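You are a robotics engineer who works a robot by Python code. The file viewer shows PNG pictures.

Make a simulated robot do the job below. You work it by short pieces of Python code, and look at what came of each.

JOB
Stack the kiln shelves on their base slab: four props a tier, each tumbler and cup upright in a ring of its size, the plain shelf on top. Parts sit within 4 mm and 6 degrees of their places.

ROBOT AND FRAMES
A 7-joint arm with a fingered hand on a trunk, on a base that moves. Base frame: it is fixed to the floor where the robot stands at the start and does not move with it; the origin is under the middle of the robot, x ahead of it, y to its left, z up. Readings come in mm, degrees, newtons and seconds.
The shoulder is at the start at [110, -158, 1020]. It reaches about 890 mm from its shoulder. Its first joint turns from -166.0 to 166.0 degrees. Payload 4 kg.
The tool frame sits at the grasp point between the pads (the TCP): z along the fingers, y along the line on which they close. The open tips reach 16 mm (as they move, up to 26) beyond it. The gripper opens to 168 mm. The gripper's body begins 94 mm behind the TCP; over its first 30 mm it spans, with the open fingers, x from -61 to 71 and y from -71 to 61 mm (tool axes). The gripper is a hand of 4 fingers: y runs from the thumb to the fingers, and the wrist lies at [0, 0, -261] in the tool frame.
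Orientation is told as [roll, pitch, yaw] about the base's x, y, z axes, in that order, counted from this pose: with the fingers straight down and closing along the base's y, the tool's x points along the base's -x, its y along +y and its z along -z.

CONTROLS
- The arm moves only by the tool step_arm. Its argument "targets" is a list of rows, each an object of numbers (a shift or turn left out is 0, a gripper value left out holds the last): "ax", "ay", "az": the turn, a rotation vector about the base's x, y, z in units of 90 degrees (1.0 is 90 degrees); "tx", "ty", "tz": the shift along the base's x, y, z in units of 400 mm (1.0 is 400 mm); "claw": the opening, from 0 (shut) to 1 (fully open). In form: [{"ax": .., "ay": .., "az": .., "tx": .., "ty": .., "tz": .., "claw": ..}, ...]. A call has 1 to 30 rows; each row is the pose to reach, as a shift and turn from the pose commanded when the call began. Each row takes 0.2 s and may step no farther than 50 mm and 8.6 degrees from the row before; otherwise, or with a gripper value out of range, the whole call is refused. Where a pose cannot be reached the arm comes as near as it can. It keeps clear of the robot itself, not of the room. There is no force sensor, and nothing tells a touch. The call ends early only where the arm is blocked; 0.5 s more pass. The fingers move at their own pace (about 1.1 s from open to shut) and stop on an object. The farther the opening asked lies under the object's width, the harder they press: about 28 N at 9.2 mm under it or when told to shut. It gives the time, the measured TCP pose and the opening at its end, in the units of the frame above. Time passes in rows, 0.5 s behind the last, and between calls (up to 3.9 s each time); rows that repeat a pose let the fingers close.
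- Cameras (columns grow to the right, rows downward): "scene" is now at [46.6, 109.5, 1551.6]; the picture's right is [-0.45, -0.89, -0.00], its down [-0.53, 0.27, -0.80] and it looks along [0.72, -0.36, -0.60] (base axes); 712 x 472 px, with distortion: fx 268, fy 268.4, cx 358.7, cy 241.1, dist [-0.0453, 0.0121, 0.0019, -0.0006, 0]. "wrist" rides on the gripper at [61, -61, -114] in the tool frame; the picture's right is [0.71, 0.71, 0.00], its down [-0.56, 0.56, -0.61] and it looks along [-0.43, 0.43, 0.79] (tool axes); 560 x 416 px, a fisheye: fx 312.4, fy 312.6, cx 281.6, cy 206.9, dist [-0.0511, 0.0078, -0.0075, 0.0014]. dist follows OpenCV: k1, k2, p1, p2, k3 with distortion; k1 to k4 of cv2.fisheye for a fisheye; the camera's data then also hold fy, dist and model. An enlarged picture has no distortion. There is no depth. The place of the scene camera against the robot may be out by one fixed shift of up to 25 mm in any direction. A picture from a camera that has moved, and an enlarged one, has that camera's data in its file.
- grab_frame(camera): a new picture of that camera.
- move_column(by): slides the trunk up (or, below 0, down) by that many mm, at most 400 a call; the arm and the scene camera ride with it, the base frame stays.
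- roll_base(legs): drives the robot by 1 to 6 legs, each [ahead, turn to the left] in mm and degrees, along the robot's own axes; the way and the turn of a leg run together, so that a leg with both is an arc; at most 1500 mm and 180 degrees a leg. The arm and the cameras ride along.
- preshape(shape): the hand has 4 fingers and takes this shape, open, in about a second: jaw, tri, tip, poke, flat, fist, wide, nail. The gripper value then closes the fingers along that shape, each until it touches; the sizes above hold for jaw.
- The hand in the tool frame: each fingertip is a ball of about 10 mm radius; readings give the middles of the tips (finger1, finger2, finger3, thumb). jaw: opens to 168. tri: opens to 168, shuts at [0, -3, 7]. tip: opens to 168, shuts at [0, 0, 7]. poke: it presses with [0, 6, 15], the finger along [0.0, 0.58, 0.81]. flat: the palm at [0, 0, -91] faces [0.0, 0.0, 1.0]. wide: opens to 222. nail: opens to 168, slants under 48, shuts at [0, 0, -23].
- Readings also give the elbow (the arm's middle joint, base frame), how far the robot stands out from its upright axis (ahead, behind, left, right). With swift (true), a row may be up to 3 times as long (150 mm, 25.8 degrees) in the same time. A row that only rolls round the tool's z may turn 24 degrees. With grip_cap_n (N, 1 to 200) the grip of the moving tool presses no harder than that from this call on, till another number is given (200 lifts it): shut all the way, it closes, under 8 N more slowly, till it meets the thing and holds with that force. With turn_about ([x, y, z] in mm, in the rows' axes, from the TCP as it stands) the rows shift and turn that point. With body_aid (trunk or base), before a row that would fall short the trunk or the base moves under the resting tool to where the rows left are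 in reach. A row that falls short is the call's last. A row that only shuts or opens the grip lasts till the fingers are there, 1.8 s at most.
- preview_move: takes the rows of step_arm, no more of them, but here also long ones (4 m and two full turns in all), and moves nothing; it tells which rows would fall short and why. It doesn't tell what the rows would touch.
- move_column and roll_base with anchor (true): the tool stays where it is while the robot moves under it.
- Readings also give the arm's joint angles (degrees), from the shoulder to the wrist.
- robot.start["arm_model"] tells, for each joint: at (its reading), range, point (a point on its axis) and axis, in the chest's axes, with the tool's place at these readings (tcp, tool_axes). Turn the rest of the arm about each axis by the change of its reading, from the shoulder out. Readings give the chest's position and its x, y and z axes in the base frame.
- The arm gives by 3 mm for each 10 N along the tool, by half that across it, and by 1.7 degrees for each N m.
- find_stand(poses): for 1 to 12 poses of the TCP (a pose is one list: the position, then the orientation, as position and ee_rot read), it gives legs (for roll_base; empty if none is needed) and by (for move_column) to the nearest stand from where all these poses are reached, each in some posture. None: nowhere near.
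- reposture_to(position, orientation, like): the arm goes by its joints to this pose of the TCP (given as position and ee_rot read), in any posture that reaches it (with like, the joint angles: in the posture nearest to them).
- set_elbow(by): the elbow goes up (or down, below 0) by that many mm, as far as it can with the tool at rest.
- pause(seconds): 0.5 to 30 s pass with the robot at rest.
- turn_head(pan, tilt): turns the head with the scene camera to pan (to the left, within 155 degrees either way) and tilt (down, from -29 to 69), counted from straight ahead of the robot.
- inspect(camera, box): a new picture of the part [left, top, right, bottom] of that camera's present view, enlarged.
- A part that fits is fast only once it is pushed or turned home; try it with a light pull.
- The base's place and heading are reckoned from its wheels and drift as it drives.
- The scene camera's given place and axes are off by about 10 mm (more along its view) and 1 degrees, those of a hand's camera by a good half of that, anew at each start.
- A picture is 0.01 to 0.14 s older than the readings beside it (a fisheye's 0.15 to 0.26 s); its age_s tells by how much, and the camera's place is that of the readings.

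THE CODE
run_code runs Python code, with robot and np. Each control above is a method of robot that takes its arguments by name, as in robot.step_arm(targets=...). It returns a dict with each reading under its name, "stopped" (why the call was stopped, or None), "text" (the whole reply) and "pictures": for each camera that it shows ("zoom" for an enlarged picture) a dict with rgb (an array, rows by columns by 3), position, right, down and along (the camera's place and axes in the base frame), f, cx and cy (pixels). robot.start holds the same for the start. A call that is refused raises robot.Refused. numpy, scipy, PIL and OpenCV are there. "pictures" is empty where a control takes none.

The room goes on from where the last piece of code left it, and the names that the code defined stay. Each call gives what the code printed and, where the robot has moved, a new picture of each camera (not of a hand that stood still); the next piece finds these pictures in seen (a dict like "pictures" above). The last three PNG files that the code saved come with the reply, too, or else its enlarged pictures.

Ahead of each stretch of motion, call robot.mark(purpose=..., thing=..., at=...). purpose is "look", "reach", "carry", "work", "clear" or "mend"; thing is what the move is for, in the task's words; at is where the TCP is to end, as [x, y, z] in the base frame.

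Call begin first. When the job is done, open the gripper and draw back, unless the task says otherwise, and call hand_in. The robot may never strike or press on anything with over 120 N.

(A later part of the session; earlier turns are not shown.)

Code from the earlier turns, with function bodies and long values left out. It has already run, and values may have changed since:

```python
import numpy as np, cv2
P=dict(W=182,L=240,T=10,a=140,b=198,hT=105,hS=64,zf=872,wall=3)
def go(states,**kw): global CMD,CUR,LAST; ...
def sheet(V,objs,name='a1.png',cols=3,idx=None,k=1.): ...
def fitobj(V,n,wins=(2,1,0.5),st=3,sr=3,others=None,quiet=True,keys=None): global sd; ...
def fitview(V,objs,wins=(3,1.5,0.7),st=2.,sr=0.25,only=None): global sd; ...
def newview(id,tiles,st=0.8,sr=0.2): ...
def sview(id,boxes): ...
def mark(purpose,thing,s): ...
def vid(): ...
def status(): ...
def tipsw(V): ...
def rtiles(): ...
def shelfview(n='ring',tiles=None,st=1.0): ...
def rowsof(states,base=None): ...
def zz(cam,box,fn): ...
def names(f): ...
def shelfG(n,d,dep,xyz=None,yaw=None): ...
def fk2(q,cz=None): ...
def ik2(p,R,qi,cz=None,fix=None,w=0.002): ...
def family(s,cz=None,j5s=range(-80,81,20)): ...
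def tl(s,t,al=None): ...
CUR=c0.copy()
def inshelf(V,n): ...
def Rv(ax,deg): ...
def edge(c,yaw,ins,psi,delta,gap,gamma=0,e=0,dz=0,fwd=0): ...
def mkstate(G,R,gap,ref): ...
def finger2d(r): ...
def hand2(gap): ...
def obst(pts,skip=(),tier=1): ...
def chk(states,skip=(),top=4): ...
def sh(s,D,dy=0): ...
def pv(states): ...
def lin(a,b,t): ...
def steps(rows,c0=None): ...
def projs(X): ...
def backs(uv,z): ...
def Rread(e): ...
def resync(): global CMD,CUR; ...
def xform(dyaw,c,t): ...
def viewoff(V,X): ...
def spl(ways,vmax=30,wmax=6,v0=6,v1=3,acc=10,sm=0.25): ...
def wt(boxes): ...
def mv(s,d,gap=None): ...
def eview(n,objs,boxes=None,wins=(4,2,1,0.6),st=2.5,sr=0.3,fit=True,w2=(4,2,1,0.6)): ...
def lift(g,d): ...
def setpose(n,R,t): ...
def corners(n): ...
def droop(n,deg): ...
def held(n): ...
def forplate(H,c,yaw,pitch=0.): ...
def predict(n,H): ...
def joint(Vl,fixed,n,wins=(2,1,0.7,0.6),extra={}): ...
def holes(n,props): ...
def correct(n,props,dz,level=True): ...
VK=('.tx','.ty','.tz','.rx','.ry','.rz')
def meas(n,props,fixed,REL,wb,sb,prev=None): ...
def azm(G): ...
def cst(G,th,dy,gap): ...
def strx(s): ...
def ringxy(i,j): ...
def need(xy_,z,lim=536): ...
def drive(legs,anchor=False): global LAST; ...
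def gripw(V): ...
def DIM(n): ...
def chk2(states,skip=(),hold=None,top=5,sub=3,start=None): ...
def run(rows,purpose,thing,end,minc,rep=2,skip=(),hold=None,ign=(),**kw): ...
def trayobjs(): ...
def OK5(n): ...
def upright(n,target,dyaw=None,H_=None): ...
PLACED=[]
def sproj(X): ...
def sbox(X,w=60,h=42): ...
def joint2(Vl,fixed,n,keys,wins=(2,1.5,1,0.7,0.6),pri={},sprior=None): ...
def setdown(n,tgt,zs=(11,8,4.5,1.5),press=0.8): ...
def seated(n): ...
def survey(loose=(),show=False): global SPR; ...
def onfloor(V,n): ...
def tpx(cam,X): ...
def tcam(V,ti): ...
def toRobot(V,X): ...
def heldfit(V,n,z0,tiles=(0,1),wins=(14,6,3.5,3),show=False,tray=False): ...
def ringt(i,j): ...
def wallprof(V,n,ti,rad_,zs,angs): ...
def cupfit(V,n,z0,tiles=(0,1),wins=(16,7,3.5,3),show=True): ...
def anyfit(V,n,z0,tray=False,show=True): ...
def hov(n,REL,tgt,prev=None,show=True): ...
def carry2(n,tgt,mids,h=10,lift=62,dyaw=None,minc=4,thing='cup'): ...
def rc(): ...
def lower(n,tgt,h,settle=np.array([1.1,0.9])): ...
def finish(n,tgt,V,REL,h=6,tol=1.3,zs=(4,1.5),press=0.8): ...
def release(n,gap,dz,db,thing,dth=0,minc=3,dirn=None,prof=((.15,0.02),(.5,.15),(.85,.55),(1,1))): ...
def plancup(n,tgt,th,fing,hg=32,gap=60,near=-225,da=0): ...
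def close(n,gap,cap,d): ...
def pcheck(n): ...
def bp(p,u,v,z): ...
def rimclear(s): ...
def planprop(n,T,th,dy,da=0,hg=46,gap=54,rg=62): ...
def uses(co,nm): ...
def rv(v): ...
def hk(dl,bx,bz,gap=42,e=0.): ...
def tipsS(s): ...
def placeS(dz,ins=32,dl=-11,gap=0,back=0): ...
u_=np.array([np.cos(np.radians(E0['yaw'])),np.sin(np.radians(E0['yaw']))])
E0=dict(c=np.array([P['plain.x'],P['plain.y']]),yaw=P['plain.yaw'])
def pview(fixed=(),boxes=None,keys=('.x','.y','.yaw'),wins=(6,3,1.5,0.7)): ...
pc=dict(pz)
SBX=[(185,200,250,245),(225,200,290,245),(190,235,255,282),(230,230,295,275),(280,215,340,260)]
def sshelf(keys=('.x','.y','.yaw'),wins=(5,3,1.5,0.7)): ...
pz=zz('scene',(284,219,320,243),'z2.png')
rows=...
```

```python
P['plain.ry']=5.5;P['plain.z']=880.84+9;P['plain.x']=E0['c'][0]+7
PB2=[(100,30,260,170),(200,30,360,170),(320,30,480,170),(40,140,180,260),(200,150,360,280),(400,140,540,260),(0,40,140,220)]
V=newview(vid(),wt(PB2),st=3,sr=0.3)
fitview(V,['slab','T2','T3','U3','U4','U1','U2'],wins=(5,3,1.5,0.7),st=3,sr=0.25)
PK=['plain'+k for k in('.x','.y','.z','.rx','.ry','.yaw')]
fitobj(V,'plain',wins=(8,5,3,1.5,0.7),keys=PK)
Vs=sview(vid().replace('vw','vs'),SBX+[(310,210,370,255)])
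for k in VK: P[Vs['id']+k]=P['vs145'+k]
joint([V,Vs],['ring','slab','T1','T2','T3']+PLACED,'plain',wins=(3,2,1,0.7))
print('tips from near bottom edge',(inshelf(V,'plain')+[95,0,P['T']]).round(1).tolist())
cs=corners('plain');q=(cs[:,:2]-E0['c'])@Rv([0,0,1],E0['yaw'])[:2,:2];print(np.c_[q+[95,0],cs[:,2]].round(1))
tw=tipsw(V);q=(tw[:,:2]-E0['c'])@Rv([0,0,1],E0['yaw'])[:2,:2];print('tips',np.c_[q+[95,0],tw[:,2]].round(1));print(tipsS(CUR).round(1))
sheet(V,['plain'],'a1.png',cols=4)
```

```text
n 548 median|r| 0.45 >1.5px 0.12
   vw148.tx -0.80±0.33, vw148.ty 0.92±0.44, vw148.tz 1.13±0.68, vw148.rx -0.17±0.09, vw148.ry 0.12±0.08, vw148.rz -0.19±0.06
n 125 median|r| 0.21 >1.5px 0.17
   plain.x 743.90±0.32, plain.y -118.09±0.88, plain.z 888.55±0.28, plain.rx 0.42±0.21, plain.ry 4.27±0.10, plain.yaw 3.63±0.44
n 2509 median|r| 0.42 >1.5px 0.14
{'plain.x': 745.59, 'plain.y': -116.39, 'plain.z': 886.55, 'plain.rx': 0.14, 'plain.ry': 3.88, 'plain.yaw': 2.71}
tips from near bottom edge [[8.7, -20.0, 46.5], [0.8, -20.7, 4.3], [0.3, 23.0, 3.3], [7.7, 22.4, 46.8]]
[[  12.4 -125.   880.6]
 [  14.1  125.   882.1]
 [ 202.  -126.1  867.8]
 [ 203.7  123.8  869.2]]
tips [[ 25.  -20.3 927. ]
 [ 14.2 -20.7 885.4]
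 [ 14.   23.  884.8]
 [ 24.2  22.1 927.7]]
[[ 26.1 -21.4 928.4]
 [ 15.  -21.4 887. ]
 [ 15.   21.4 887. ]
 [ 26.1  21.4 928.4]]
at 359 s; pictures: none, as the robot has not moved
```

View /workdir/runs/start0/a1.png

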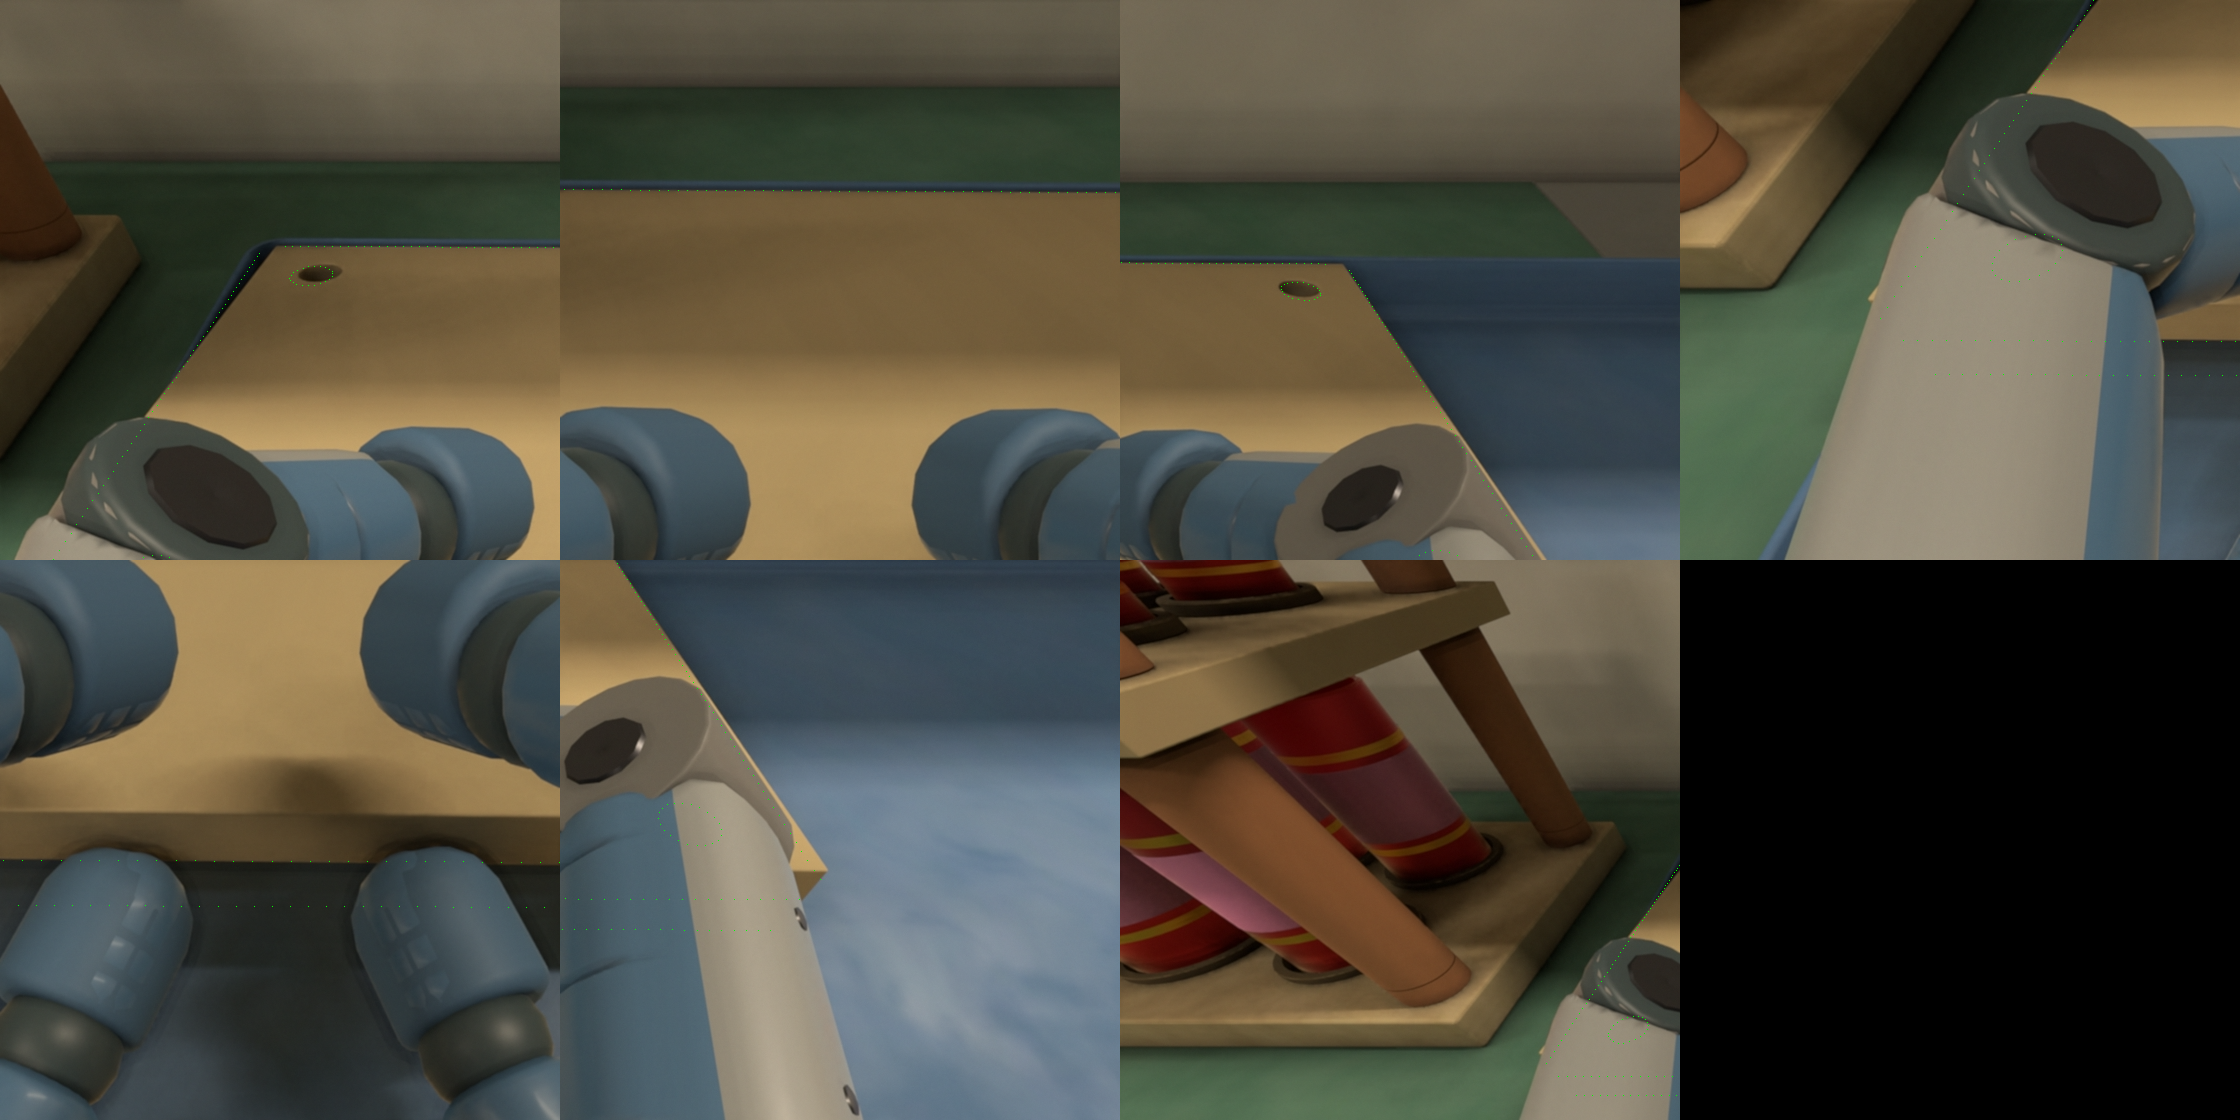

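```python
def setsh(dx,lift):
    g=np.degrees(np.arcsin(lift/170));R=Rv([0,0,1],E0['yaw']+.3)@Rv([0,1,0],g)
    eb=np.r_[E0['c']+u_*(-95+dx),869.19+lift];setpose('plain',R,eb-R@[-95,0,-P['T']])
def rep(V):
    cs=corners('plain');q=(cs[:,:2]-E0['c'])@Rv([0,0,1],E0['yaw'])[:2,:2];print('corners',np.c_[q+[95,0],cs[:,2]].round(1).tolist())
    print('tips from near bottom edge',(inshelf(V,'plain')+[95,0,P['T']]).round(1).tolist())
for dx,lift in((18,17),(21,15),(15,21)):
    setsh(dx,lift);joint([V,Vs],['ring','slab','T1','T2','T3']+PLACED,'plain',wins=(3,2,1,0.7));rep(V)
sheet(Vs,['plain'],'a2.png',cols=2,idx=[4,5]);sheet(V,['plain'],'a1.png',cols=3,idx=[0,1,2,3,4,5])
```

```text
n 2598 median|r| 0.4 >1.5px 0.12
{'plain.x': 751.31, 'plain.y': -116.12, 'plain.z': 886.7, 'plain.rx': -0.12, 'plain.ry': 5.95, 'plain.yaw': 2.17}
corners [[16.9, -124.1, 884.7], [20.9, 125.8, 885.2], [205.8, -127.1, 865.0], [209.8, 122.9, 865.5]]
tips from near bottom edge [[2.0, -21.3, 42.4], [-4.4, -21.9, -0.1], [-5.2, 21.7, -0.9], [0.6, 21.1, 42.9]]
n 2598 median|r| 0.4 >1.5px 0.12
{'plain.x': 751.31, 'plain.y': -116.12, 'plain.z': 886.7, 'plain.rx': -0.12, 'plain.ry': 5.95, 'plain.yaw': 2.17}
corners [[16.9, -124.1, 884.7], [20.9, 125.8, 885.2], [205.8, -127.1, 865.0], [209.8, 122.9, 865.5]]
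tips from near bottom edge [[2.0, -21.3, 42.4], [-4.4, -22.0, -0.1], [-5.2, 21.7, -0.9], [0.5, 21.1, 42.9]]
n 2598 median|r| 0.4 >1.5px 0.12
{'plain.x': 751.31, 'plain.y': -116.12, 'plain.z': 886.7, 'plain.rx': -0.12, 'plain.ry': 5.95, 'plain.yaw': 2.17}
corners [[16.9, -124.1, 884.7], [20.9, 125.8, 885.2], [205.8, -127.1, 865.0], [209.8, 122.9, 865.5]]
tips from near bottom edge [[2.0, -21.3, 42.4], [-4.4, -22.0, -0.1], [-5.2, 21.7, -0.9], [0.6, 21.1, 42.9]]
at 359 s; pictures: a2.png, a1.png
```

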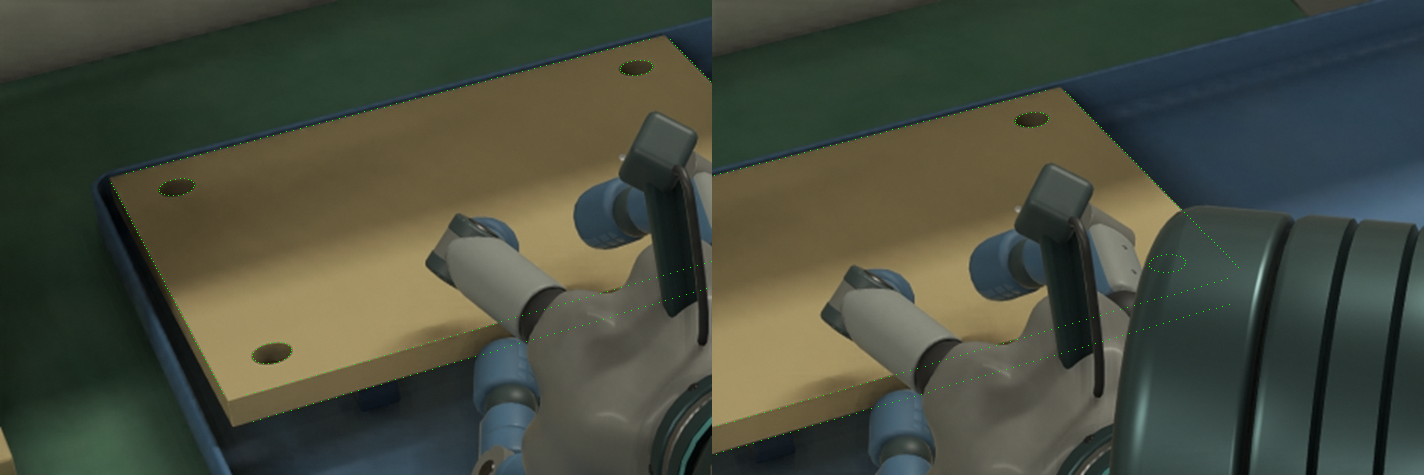

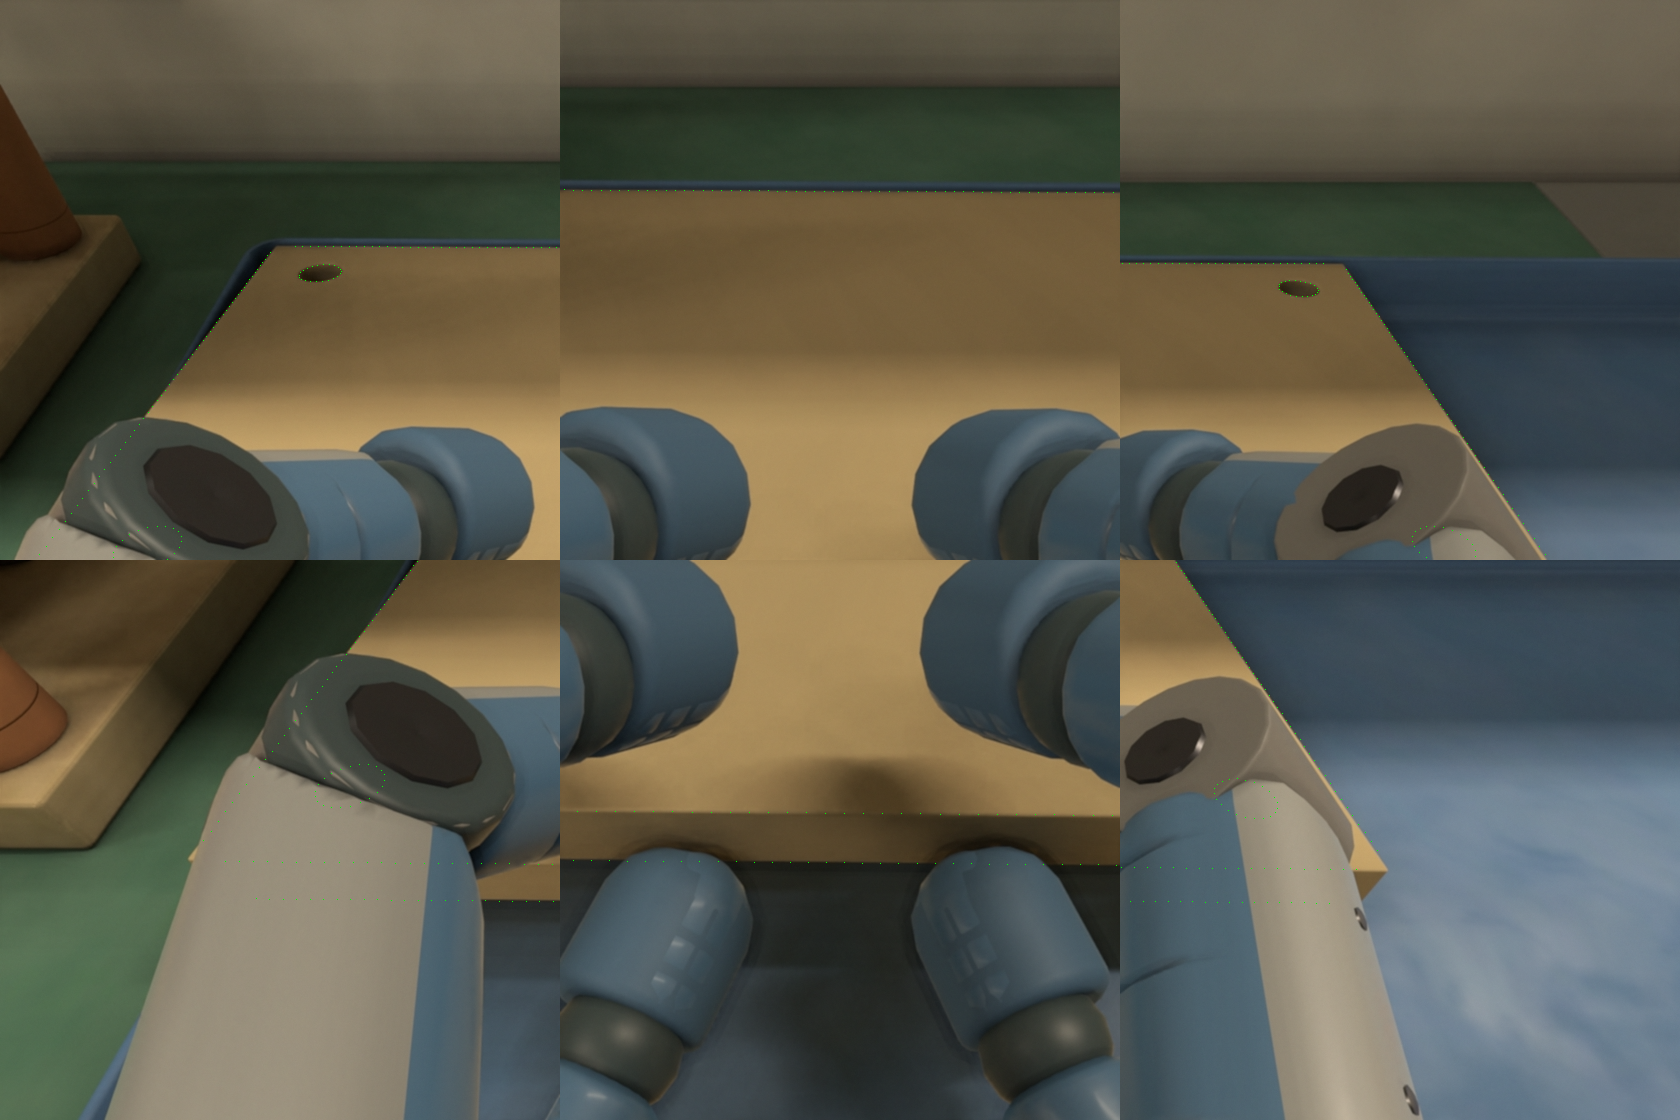

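```python
E00=dict(E0);cs=corners('plain');ne=cs[:2].mean(0)
y_=P['plain.yaw'];u_=np.array([np.cos(np.radians(y_)),np.sin(np.radians(y_))]);E0=dict(c=ne[:2]+u_*(95-0.2),yaw=y_)
def hc(dl,cx,cz,gap=42,e=0.):
    d_=np.radians(dl);return hk(dl,cx+3.5*np.cos(d_)+3.3*np.sin(d_),cz-3.5*np.sin(d_)+3.3*np.cos(d_),gap,e)
print(tipsS(CUR).round(1))
rows=np.array([hc(*a) for a in((18.5,-8.1,880.5),(22.5,-8.2,876),(27,-8.3,872),(31.5,-8.5,869),(36.5,-8.7,867),(41.5,-8.7,865.6),(46.5,-8.3,864.9),(50,-7.3,864.5),(50,-6.2,864.4))])
print(steps(rows),pv(rows),[chk2([s],start=s,skip=('plain',),top=1)[0][1][0] for s in rows])
mark('mend','plain shelf',rows[-1])
go(np.vstack([rows,rows[-1],rows[-1]]))
def both(dx,lift,boxes,fixed=None):
    g=np.degrees(np.arcsin(lift/(150 if lift<50 else 190)));R=Rv([0,0,1],E0['yaw'])@Rv([0,1,0],g)
    setpose('plain',R,np.r_[E0['c']+u_*(-95+dx),869.19+lift]-R@[-95,0,-P['T']])
    V=newview(vid(),wt(boxes),st=3,sr=0.3);Vs=sview(vid().replace('vw','vs'),SBX+[(310,210,370,255)])
    for k in VK: P[Vs['id']+k]=P['vs145'+k]
    joint([V,Vs],['ring','slab','T1','T2','T3']+PLACED,'plain',wins=(3,2.5,2,1,0.7));rep(V);print('cmd tips',tipsS(CUR)[1:3].round(1).tolist())
    return V,Vs
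V,Vs=both(0,0,[(30,0,190,160),(200,0,360,160),(370,0,530,160),(20,130,160,270),(200,150,360,290),(410,130,550,270)])
sheet(V,['plain'],'a1.png',cols=3)
```

```text
[[  7.8 -22.2 928.4]
 [ -3.3 -22.3 887. ]
 [ -4.   20.5 887. ]
 [  7.1  20.7 928.4]]
(np.float64(5.132008803416433), np.float64(5.000000000000013)) every row is in reach [10.0, 7.9, 4.8, 2.8, 1.8, 0.2, -0.9, -1.6, -1.7]
t 361.7 stopped None | cmd [ 665.97 -119.34  882.97] | read-cmd [-1.97 -0.56  1.23] [-0.06 -0.19 -0.07] | fk-cmd [-245.01 -305.31  284.26] [-66.32   8.88  73.99]
   gap 43.0 [[29.5, -0.1, 6.8], [-0.6, 30.6, 7.1], [-31.2, -0.2, 6.6], [-0.2, -30.4, 5.9]] q [-11.4, 34.3, 58.1, 65.1, -14.9, 18.3, 122.2] chest z 1102.4
   NOTE ["joints allow a turn about the tool's z of: [50.0, -290.0]"]
n 2065 median|r| 0.39 >1.5px 0.13
{'plain.x': 750.83, 'plain.y': -115.33, 'plain.z': 881.6, 'plain.rx': 0.05, 'plain.ry': 0.13, 'plain.yaw': 2.0}
corners [[0.0, -123.9, 870.1], [0.8, 126.1, 870.3], [190.0, -124.5, 869.6], [190.8, 125.5, 869.9]]
tips from near bottom edge [[27.6, -21.2, 23.5], [-5.1, -21.7, -4.4], [-5.4, 21.7, -4.0], [27.2, 21.3, 24.5]]
cmd tips [[-1.4, -21.4, 863.8], [-1.4, 21.4, 863.8]]
at 362 s; pictures: scene, wrist, a1.png
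```

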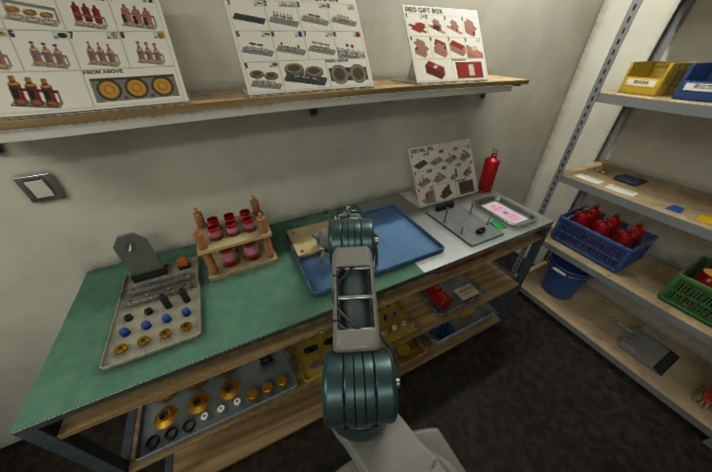

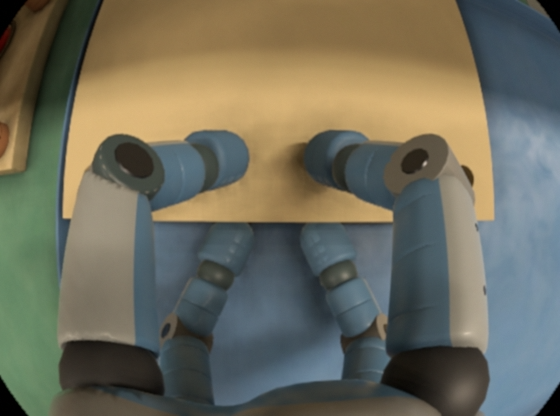

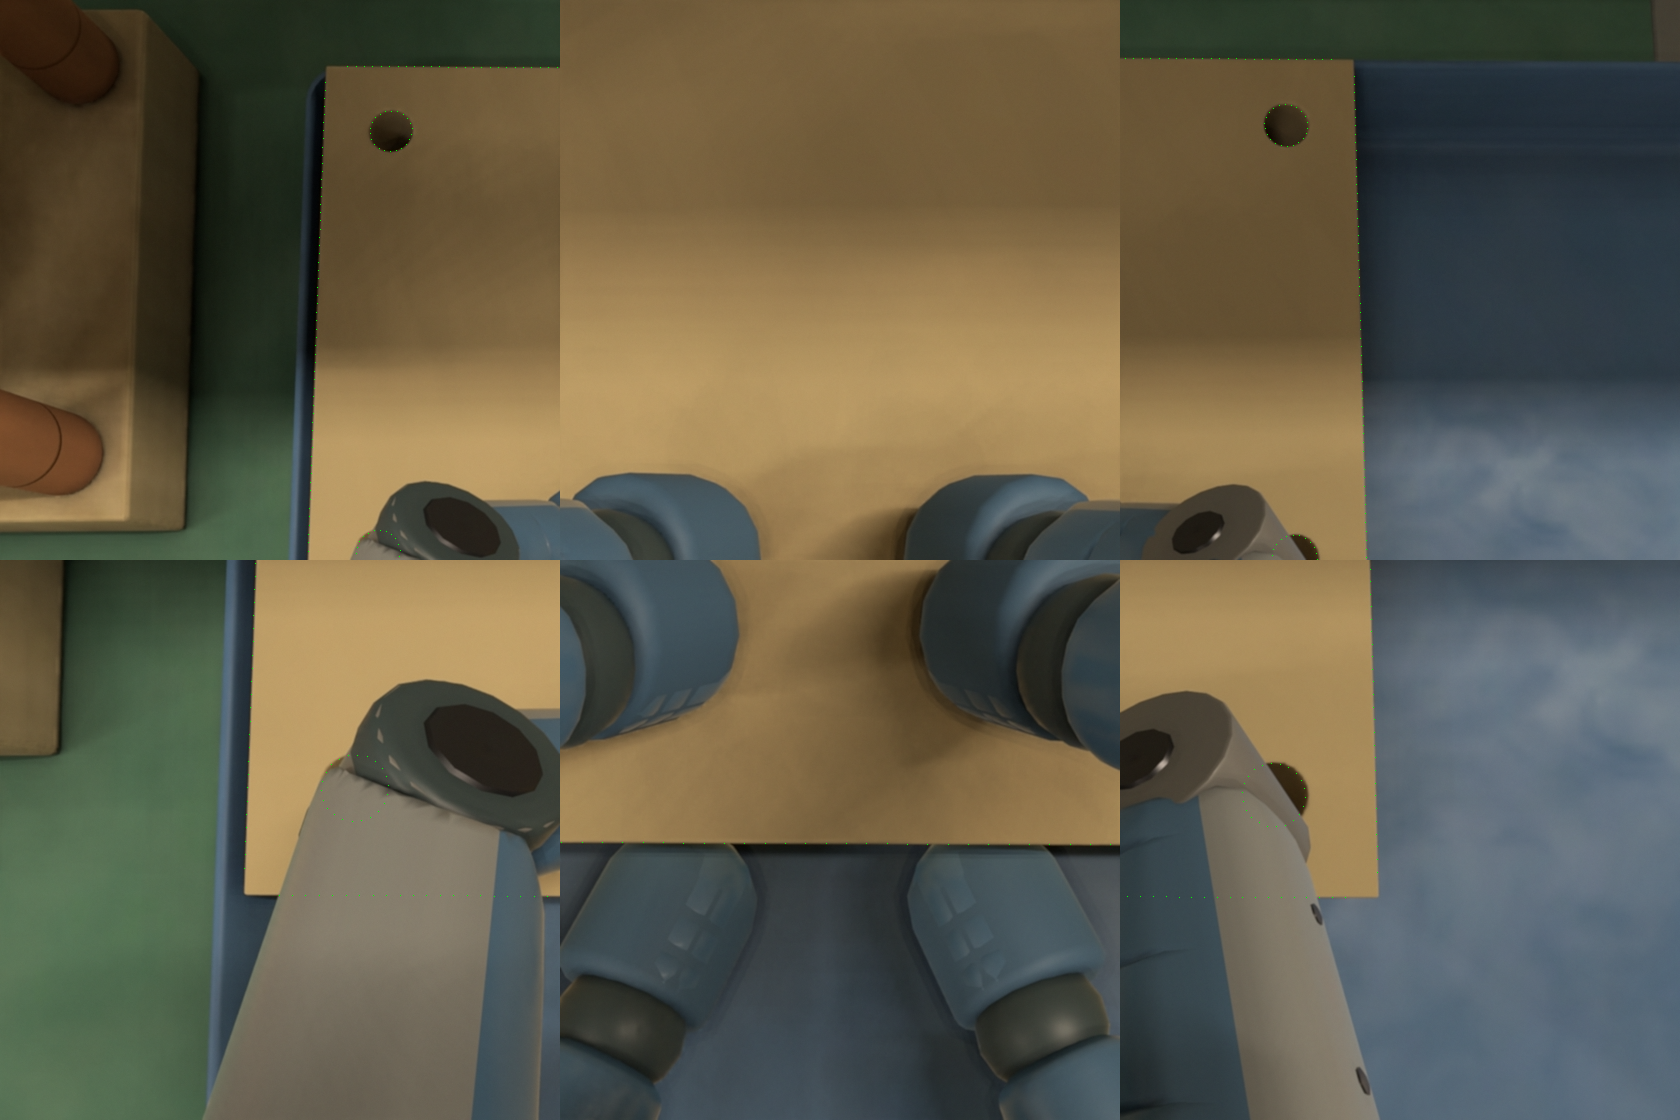

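```python
rows=np.array([hc(*a) for a in((46,-5.4,865.9),(41.5,-4.3,867.1),(37,-3.1,868.3),(32.5,-1.8,869.8),(28,-0.3,871.8))])
print(steps(rows),pv(rows),[chk2([s],start=s,skip=('plain',),top=1)[0][1][0] for s in rows])
mark('work','plain shelf',rows[-1])
go(np.vstack([rows,rows[-1],rows[-1]]))
PB3=[(70,0,230,160),(200,0,360,160),(340,0,500,160),(30,130,170,270),(200,150,360,290),(410,130,550,270),(0,0,130,200)]
V,Vs=both(2,9,PB3)
zz('wrist',(170,110,390,330),'z1.png');sheet(V,['plain'],'a1.png',cols=3,idx=[0,1,2,3,4,5])
```

```text
(np.float64(2.758719840747623), np.float64(4.500000000000224)) every row is in reach [0.1, 1.7, 3.2, 3.8, 4.8]
t 363.6 stopped None | cmd [ 663.69 -119.42  895.27] | read-cmd [-2.59 -0.88 -1.07] [ 0.02  0.68 -0.19] | fk-cmd [-191.38 -262.76  289.1 ] [-91.22  -3.5   47.25]
   gap 42.8 [[29.5, -0.1, 6.8], [-0.1, 32.5, 7.2], [-31.6, -0.1, 6.6], [-0.2, -30.4, 5.9]] q [-17.6, 47.3, 58.3, 81.3, -26.3, -15.9, 112.6] chest z 1101.3
   NOTE ["joints allow a turn about the tool's z of: [60.0, -280.0]"]
n 2465 median|r| 0.41 >1.5px 0.11
{'plain.x': 758.01, 'plain.y': -115.61, 'plain.z': 880.43, 'plain.rx': 0.06, 'plain.ry': 0.07, 'plain.yaw': 1.5}
corners [[6.2, -123.6, 868.8], [9.1, 126.3, 869.0], [196.1, -125.8, 868.5], [199.0, 124.1, 868.8]]
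tips from near bottom edge [[16.9, -22.5, 41.7], [-3.3, -24.9, 2.7], [-4.0, 20.5, 3.6], [15.8, 20.0, 42.5]]
cmd tips [[4.3, -21.4, 873.1], [4.3, 21.4, 873.1]]
at 364 s; pictures: scene, wrist, z1.png, a1.png
```

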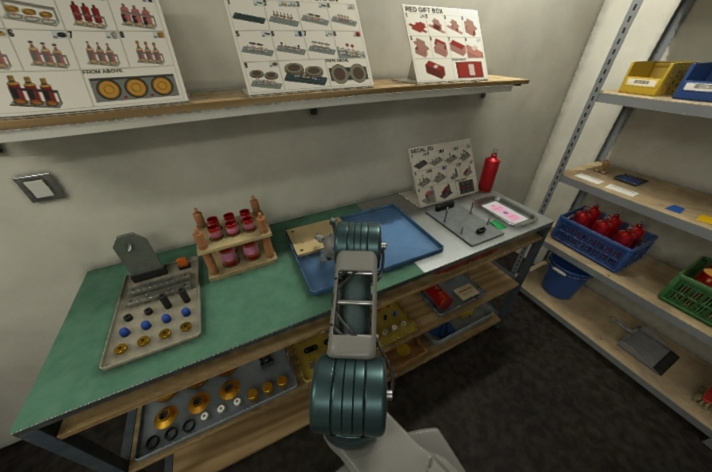

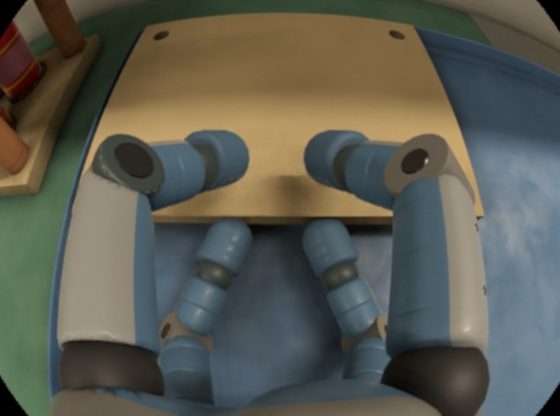

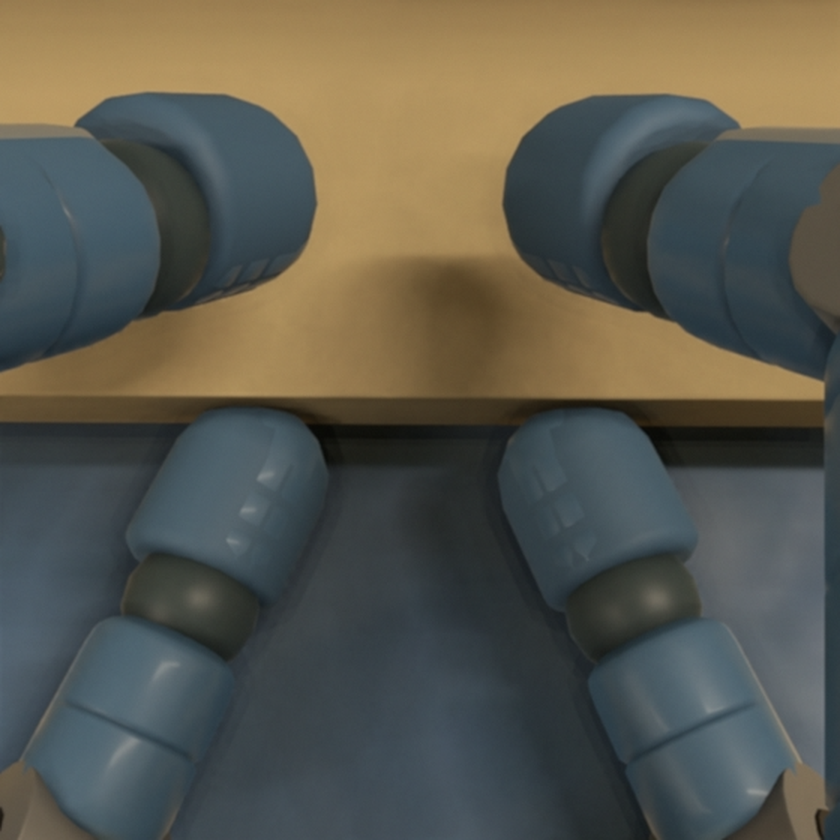

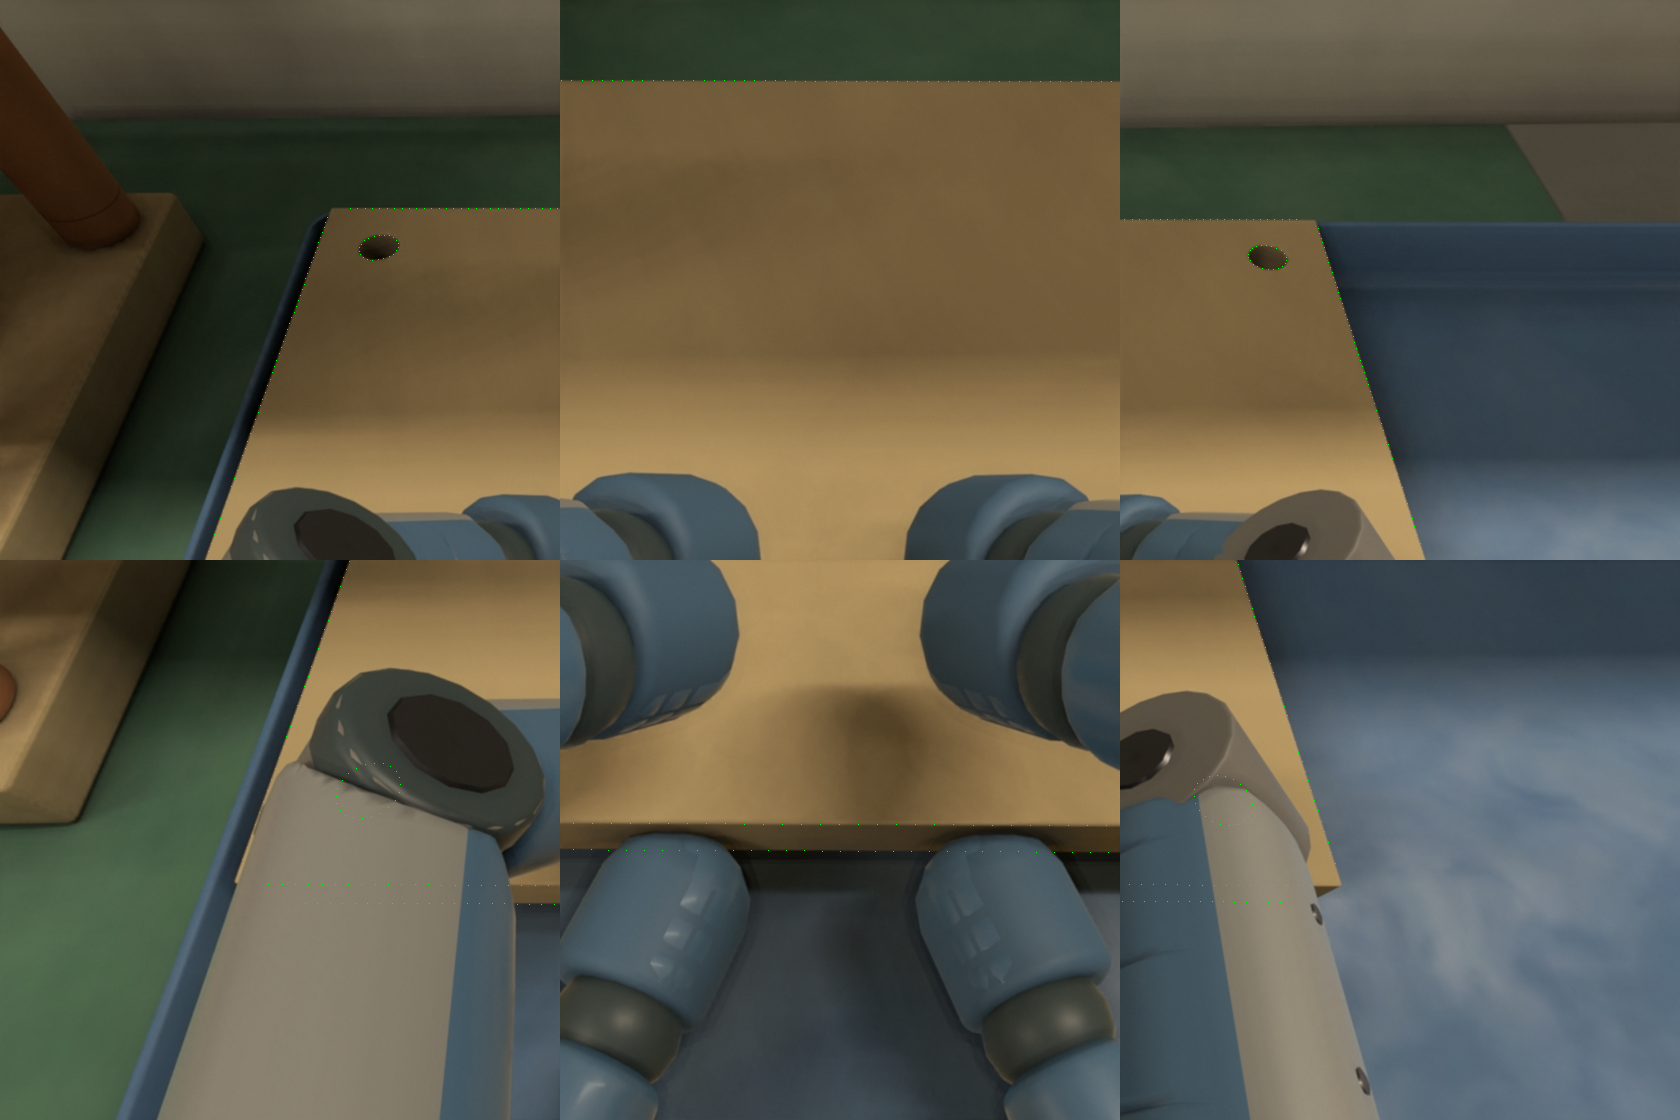

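```python
def newE():
    global E0,u_
    cs=corners('plain');ne=cs[:2].mean(0);y_=P['plain.yaw'];u_=np.array([np.cos(np.radians(y_)),np.sin(np.radians(y_))]);E0=dict(c=ne[:2]+u_*95,yaw=y_)
newE();print(tipsS(CUR).round(1))
rows=np.array([hk(*a) for a in((31,-5.5,870.5),(35,-6,867.3),(38,-5.5,865.6),(39,-4,864.9),(39,-2,864.7),(39,-0.5,864.7),(39,0.6,864.7))])
print(steps(rows),pv(rows))
mark('mend','plain shelf',rows[-1])
go(np.vstack([rows,rows[-1],rows[-1]]))
PB3=[(60,0,220,160),(200,0,360,160),(350,0,510,160),(20,130,160,270),(200,150,360,290),(410,130,550,270),(0,0,130,200)]
V,Vs=both(1,0.01,PB3)
zz('wrist',(190,150,370,310),'z1.png');
```

```text
[[ 17.1 -22.6 910.9]
 [ -3.  -22.8 873.1]
 [ -3.5  20.  873.1]
 [ 16.6  20.3 910.9]]
(np.float64(3.746311992847858), np.float64(3.9999999999998166)) every row is in reach
t 366.0 stopped None | cmd [ 671.67 -117.87  885.76] | read-cmd [-1.57 -1.23  1.34] [-0.07 -0.02 -0.2 ] | fk-cmd [-212.04 -283.83  284.74] [-79.62   2.95  61.74]
   gap 42.2 [[29.5, -0.1, 6.8], [-0.1, 32.5, 7.2], [-32.0, 0.0, 7.6], [-0.2, -30.4, 5.9]] q [-15.0, 40.5, 57.6, 74.0, -18.7, 0.0, 119.0] chest z 1100.6
   NOTE ["joints allow a turn about the tool's z of: [50.0, -290.0]"]
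n 2324 median|r| 0.49 >1.5px 0.13
{'plain.x': 760.99, 'plain.y': -115.65, 'plain.z': 880.53, 'plain.rx': 0.24, 'plain.ry': 0.1, 'plain.yaw': 1.32}
corners [[2.6, -124.8, 868.5], [3.4, 125.2, 869.6], [192.6, -125.4, 868.2], [193.4, 124.6, 869.3]]
tips from near bottom edge [[22.4, -21.4, 30.5], [-4.9, -23.8, -3.9], [-4.4, 21.7, -4.1], [21.9, 21.0, 31.2]]
cmd tips [[0.6, -21.4, 864.7], [0.6, 21.4, 864.7]]
at 366 s; pictures: scene, wrist, z1.png
```

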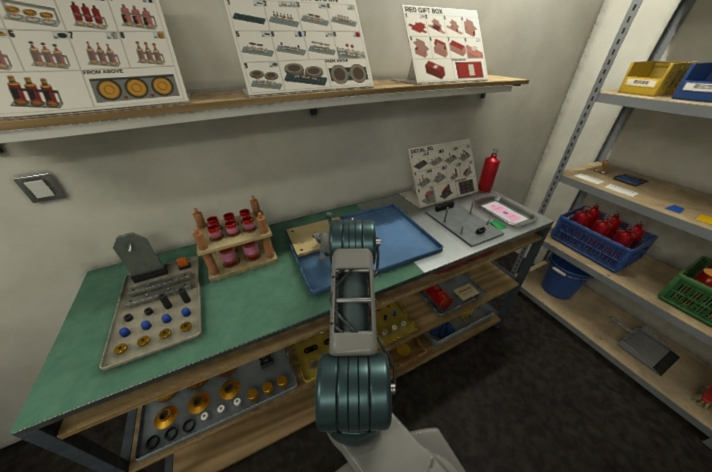

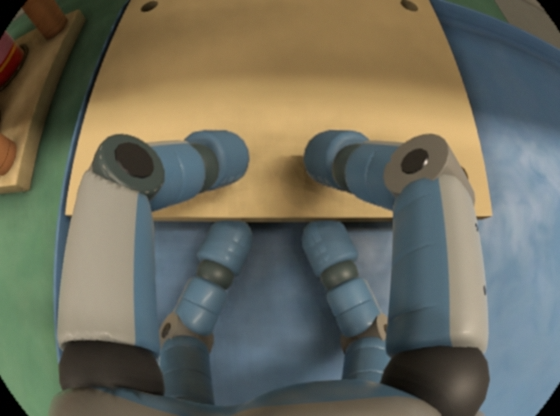

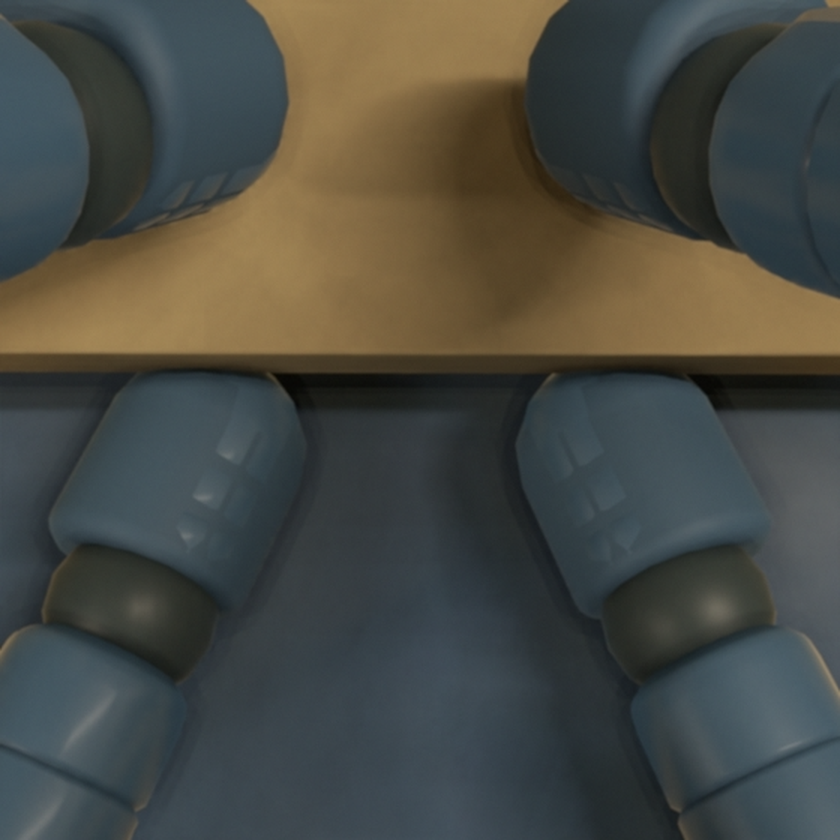

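```python
rows=np.array([hk(39,x,z) for x,z in((0.9,866.2),(1.2,867.7),(1.5,869.4),(1.8,871.6),(2.1,874.2),(2.4,877))])
mark('work','plain shelf',rows[-1])
go(np.vstack([rows,rows[-1],rows[-1]]))
zz('wrist',(190,150,370,310),'z1.png')
V,Vs=both(5.5,7,PB3)
sheet(V,['plain'],'a1.png',cols=3,idx=[0,1,2,3,4,5])
```

```text
t 367.8 stopped None | cmd [ 673.47 -117.82  898.06] | read-cmd [-2.27 -0.68 -1.86] [ 0.1   0.09 -0.  ] | fk-cmd [-217.73 -284.76  279.36] [-79.6    4.13  62.  ]
   gap 42.7 [[29.5, -0.1, 6.8], [-0.1, 32.5, 7.2], [-32.2, -0.1, 7.1], [-0.2, -30.4, 5.9]] q [-14.8, 40.2, 56.6, 73.7, -18.5, 1.4, 119.6] chest z 1102.1
   NOTE ["joints allow a turn about the tool's z of: [50.0, -290.0]"]
n 2265 median|r| 0.4 >1.5px 0.12
{'plain.x': 764.22, 'plain.y': -115.86, 'plain.z': 880.96, 'plain.rx': 0.04, 'plain.ry': 0.48, 'plain.yaw': 1.03}
corners [[5.1, -124.6, 870.0], [7.2, 125.4, 870.2], [195.1, -126.2, 868.4], [197.2, 123.8, 868.6]]
tips from near bottom edge [[21.9, -21.1, 37.8], [-5.1, -23.5, 3.1], [-5.4, 22.3, 3.4], [21.1, 21.3, 38.7]]
cmd tips [[2.4, -21.4, 877.0], [2.4, 21.4, 877.0]]
at 368 s; pictures: scene, wrist, z1.png, a1.png
```

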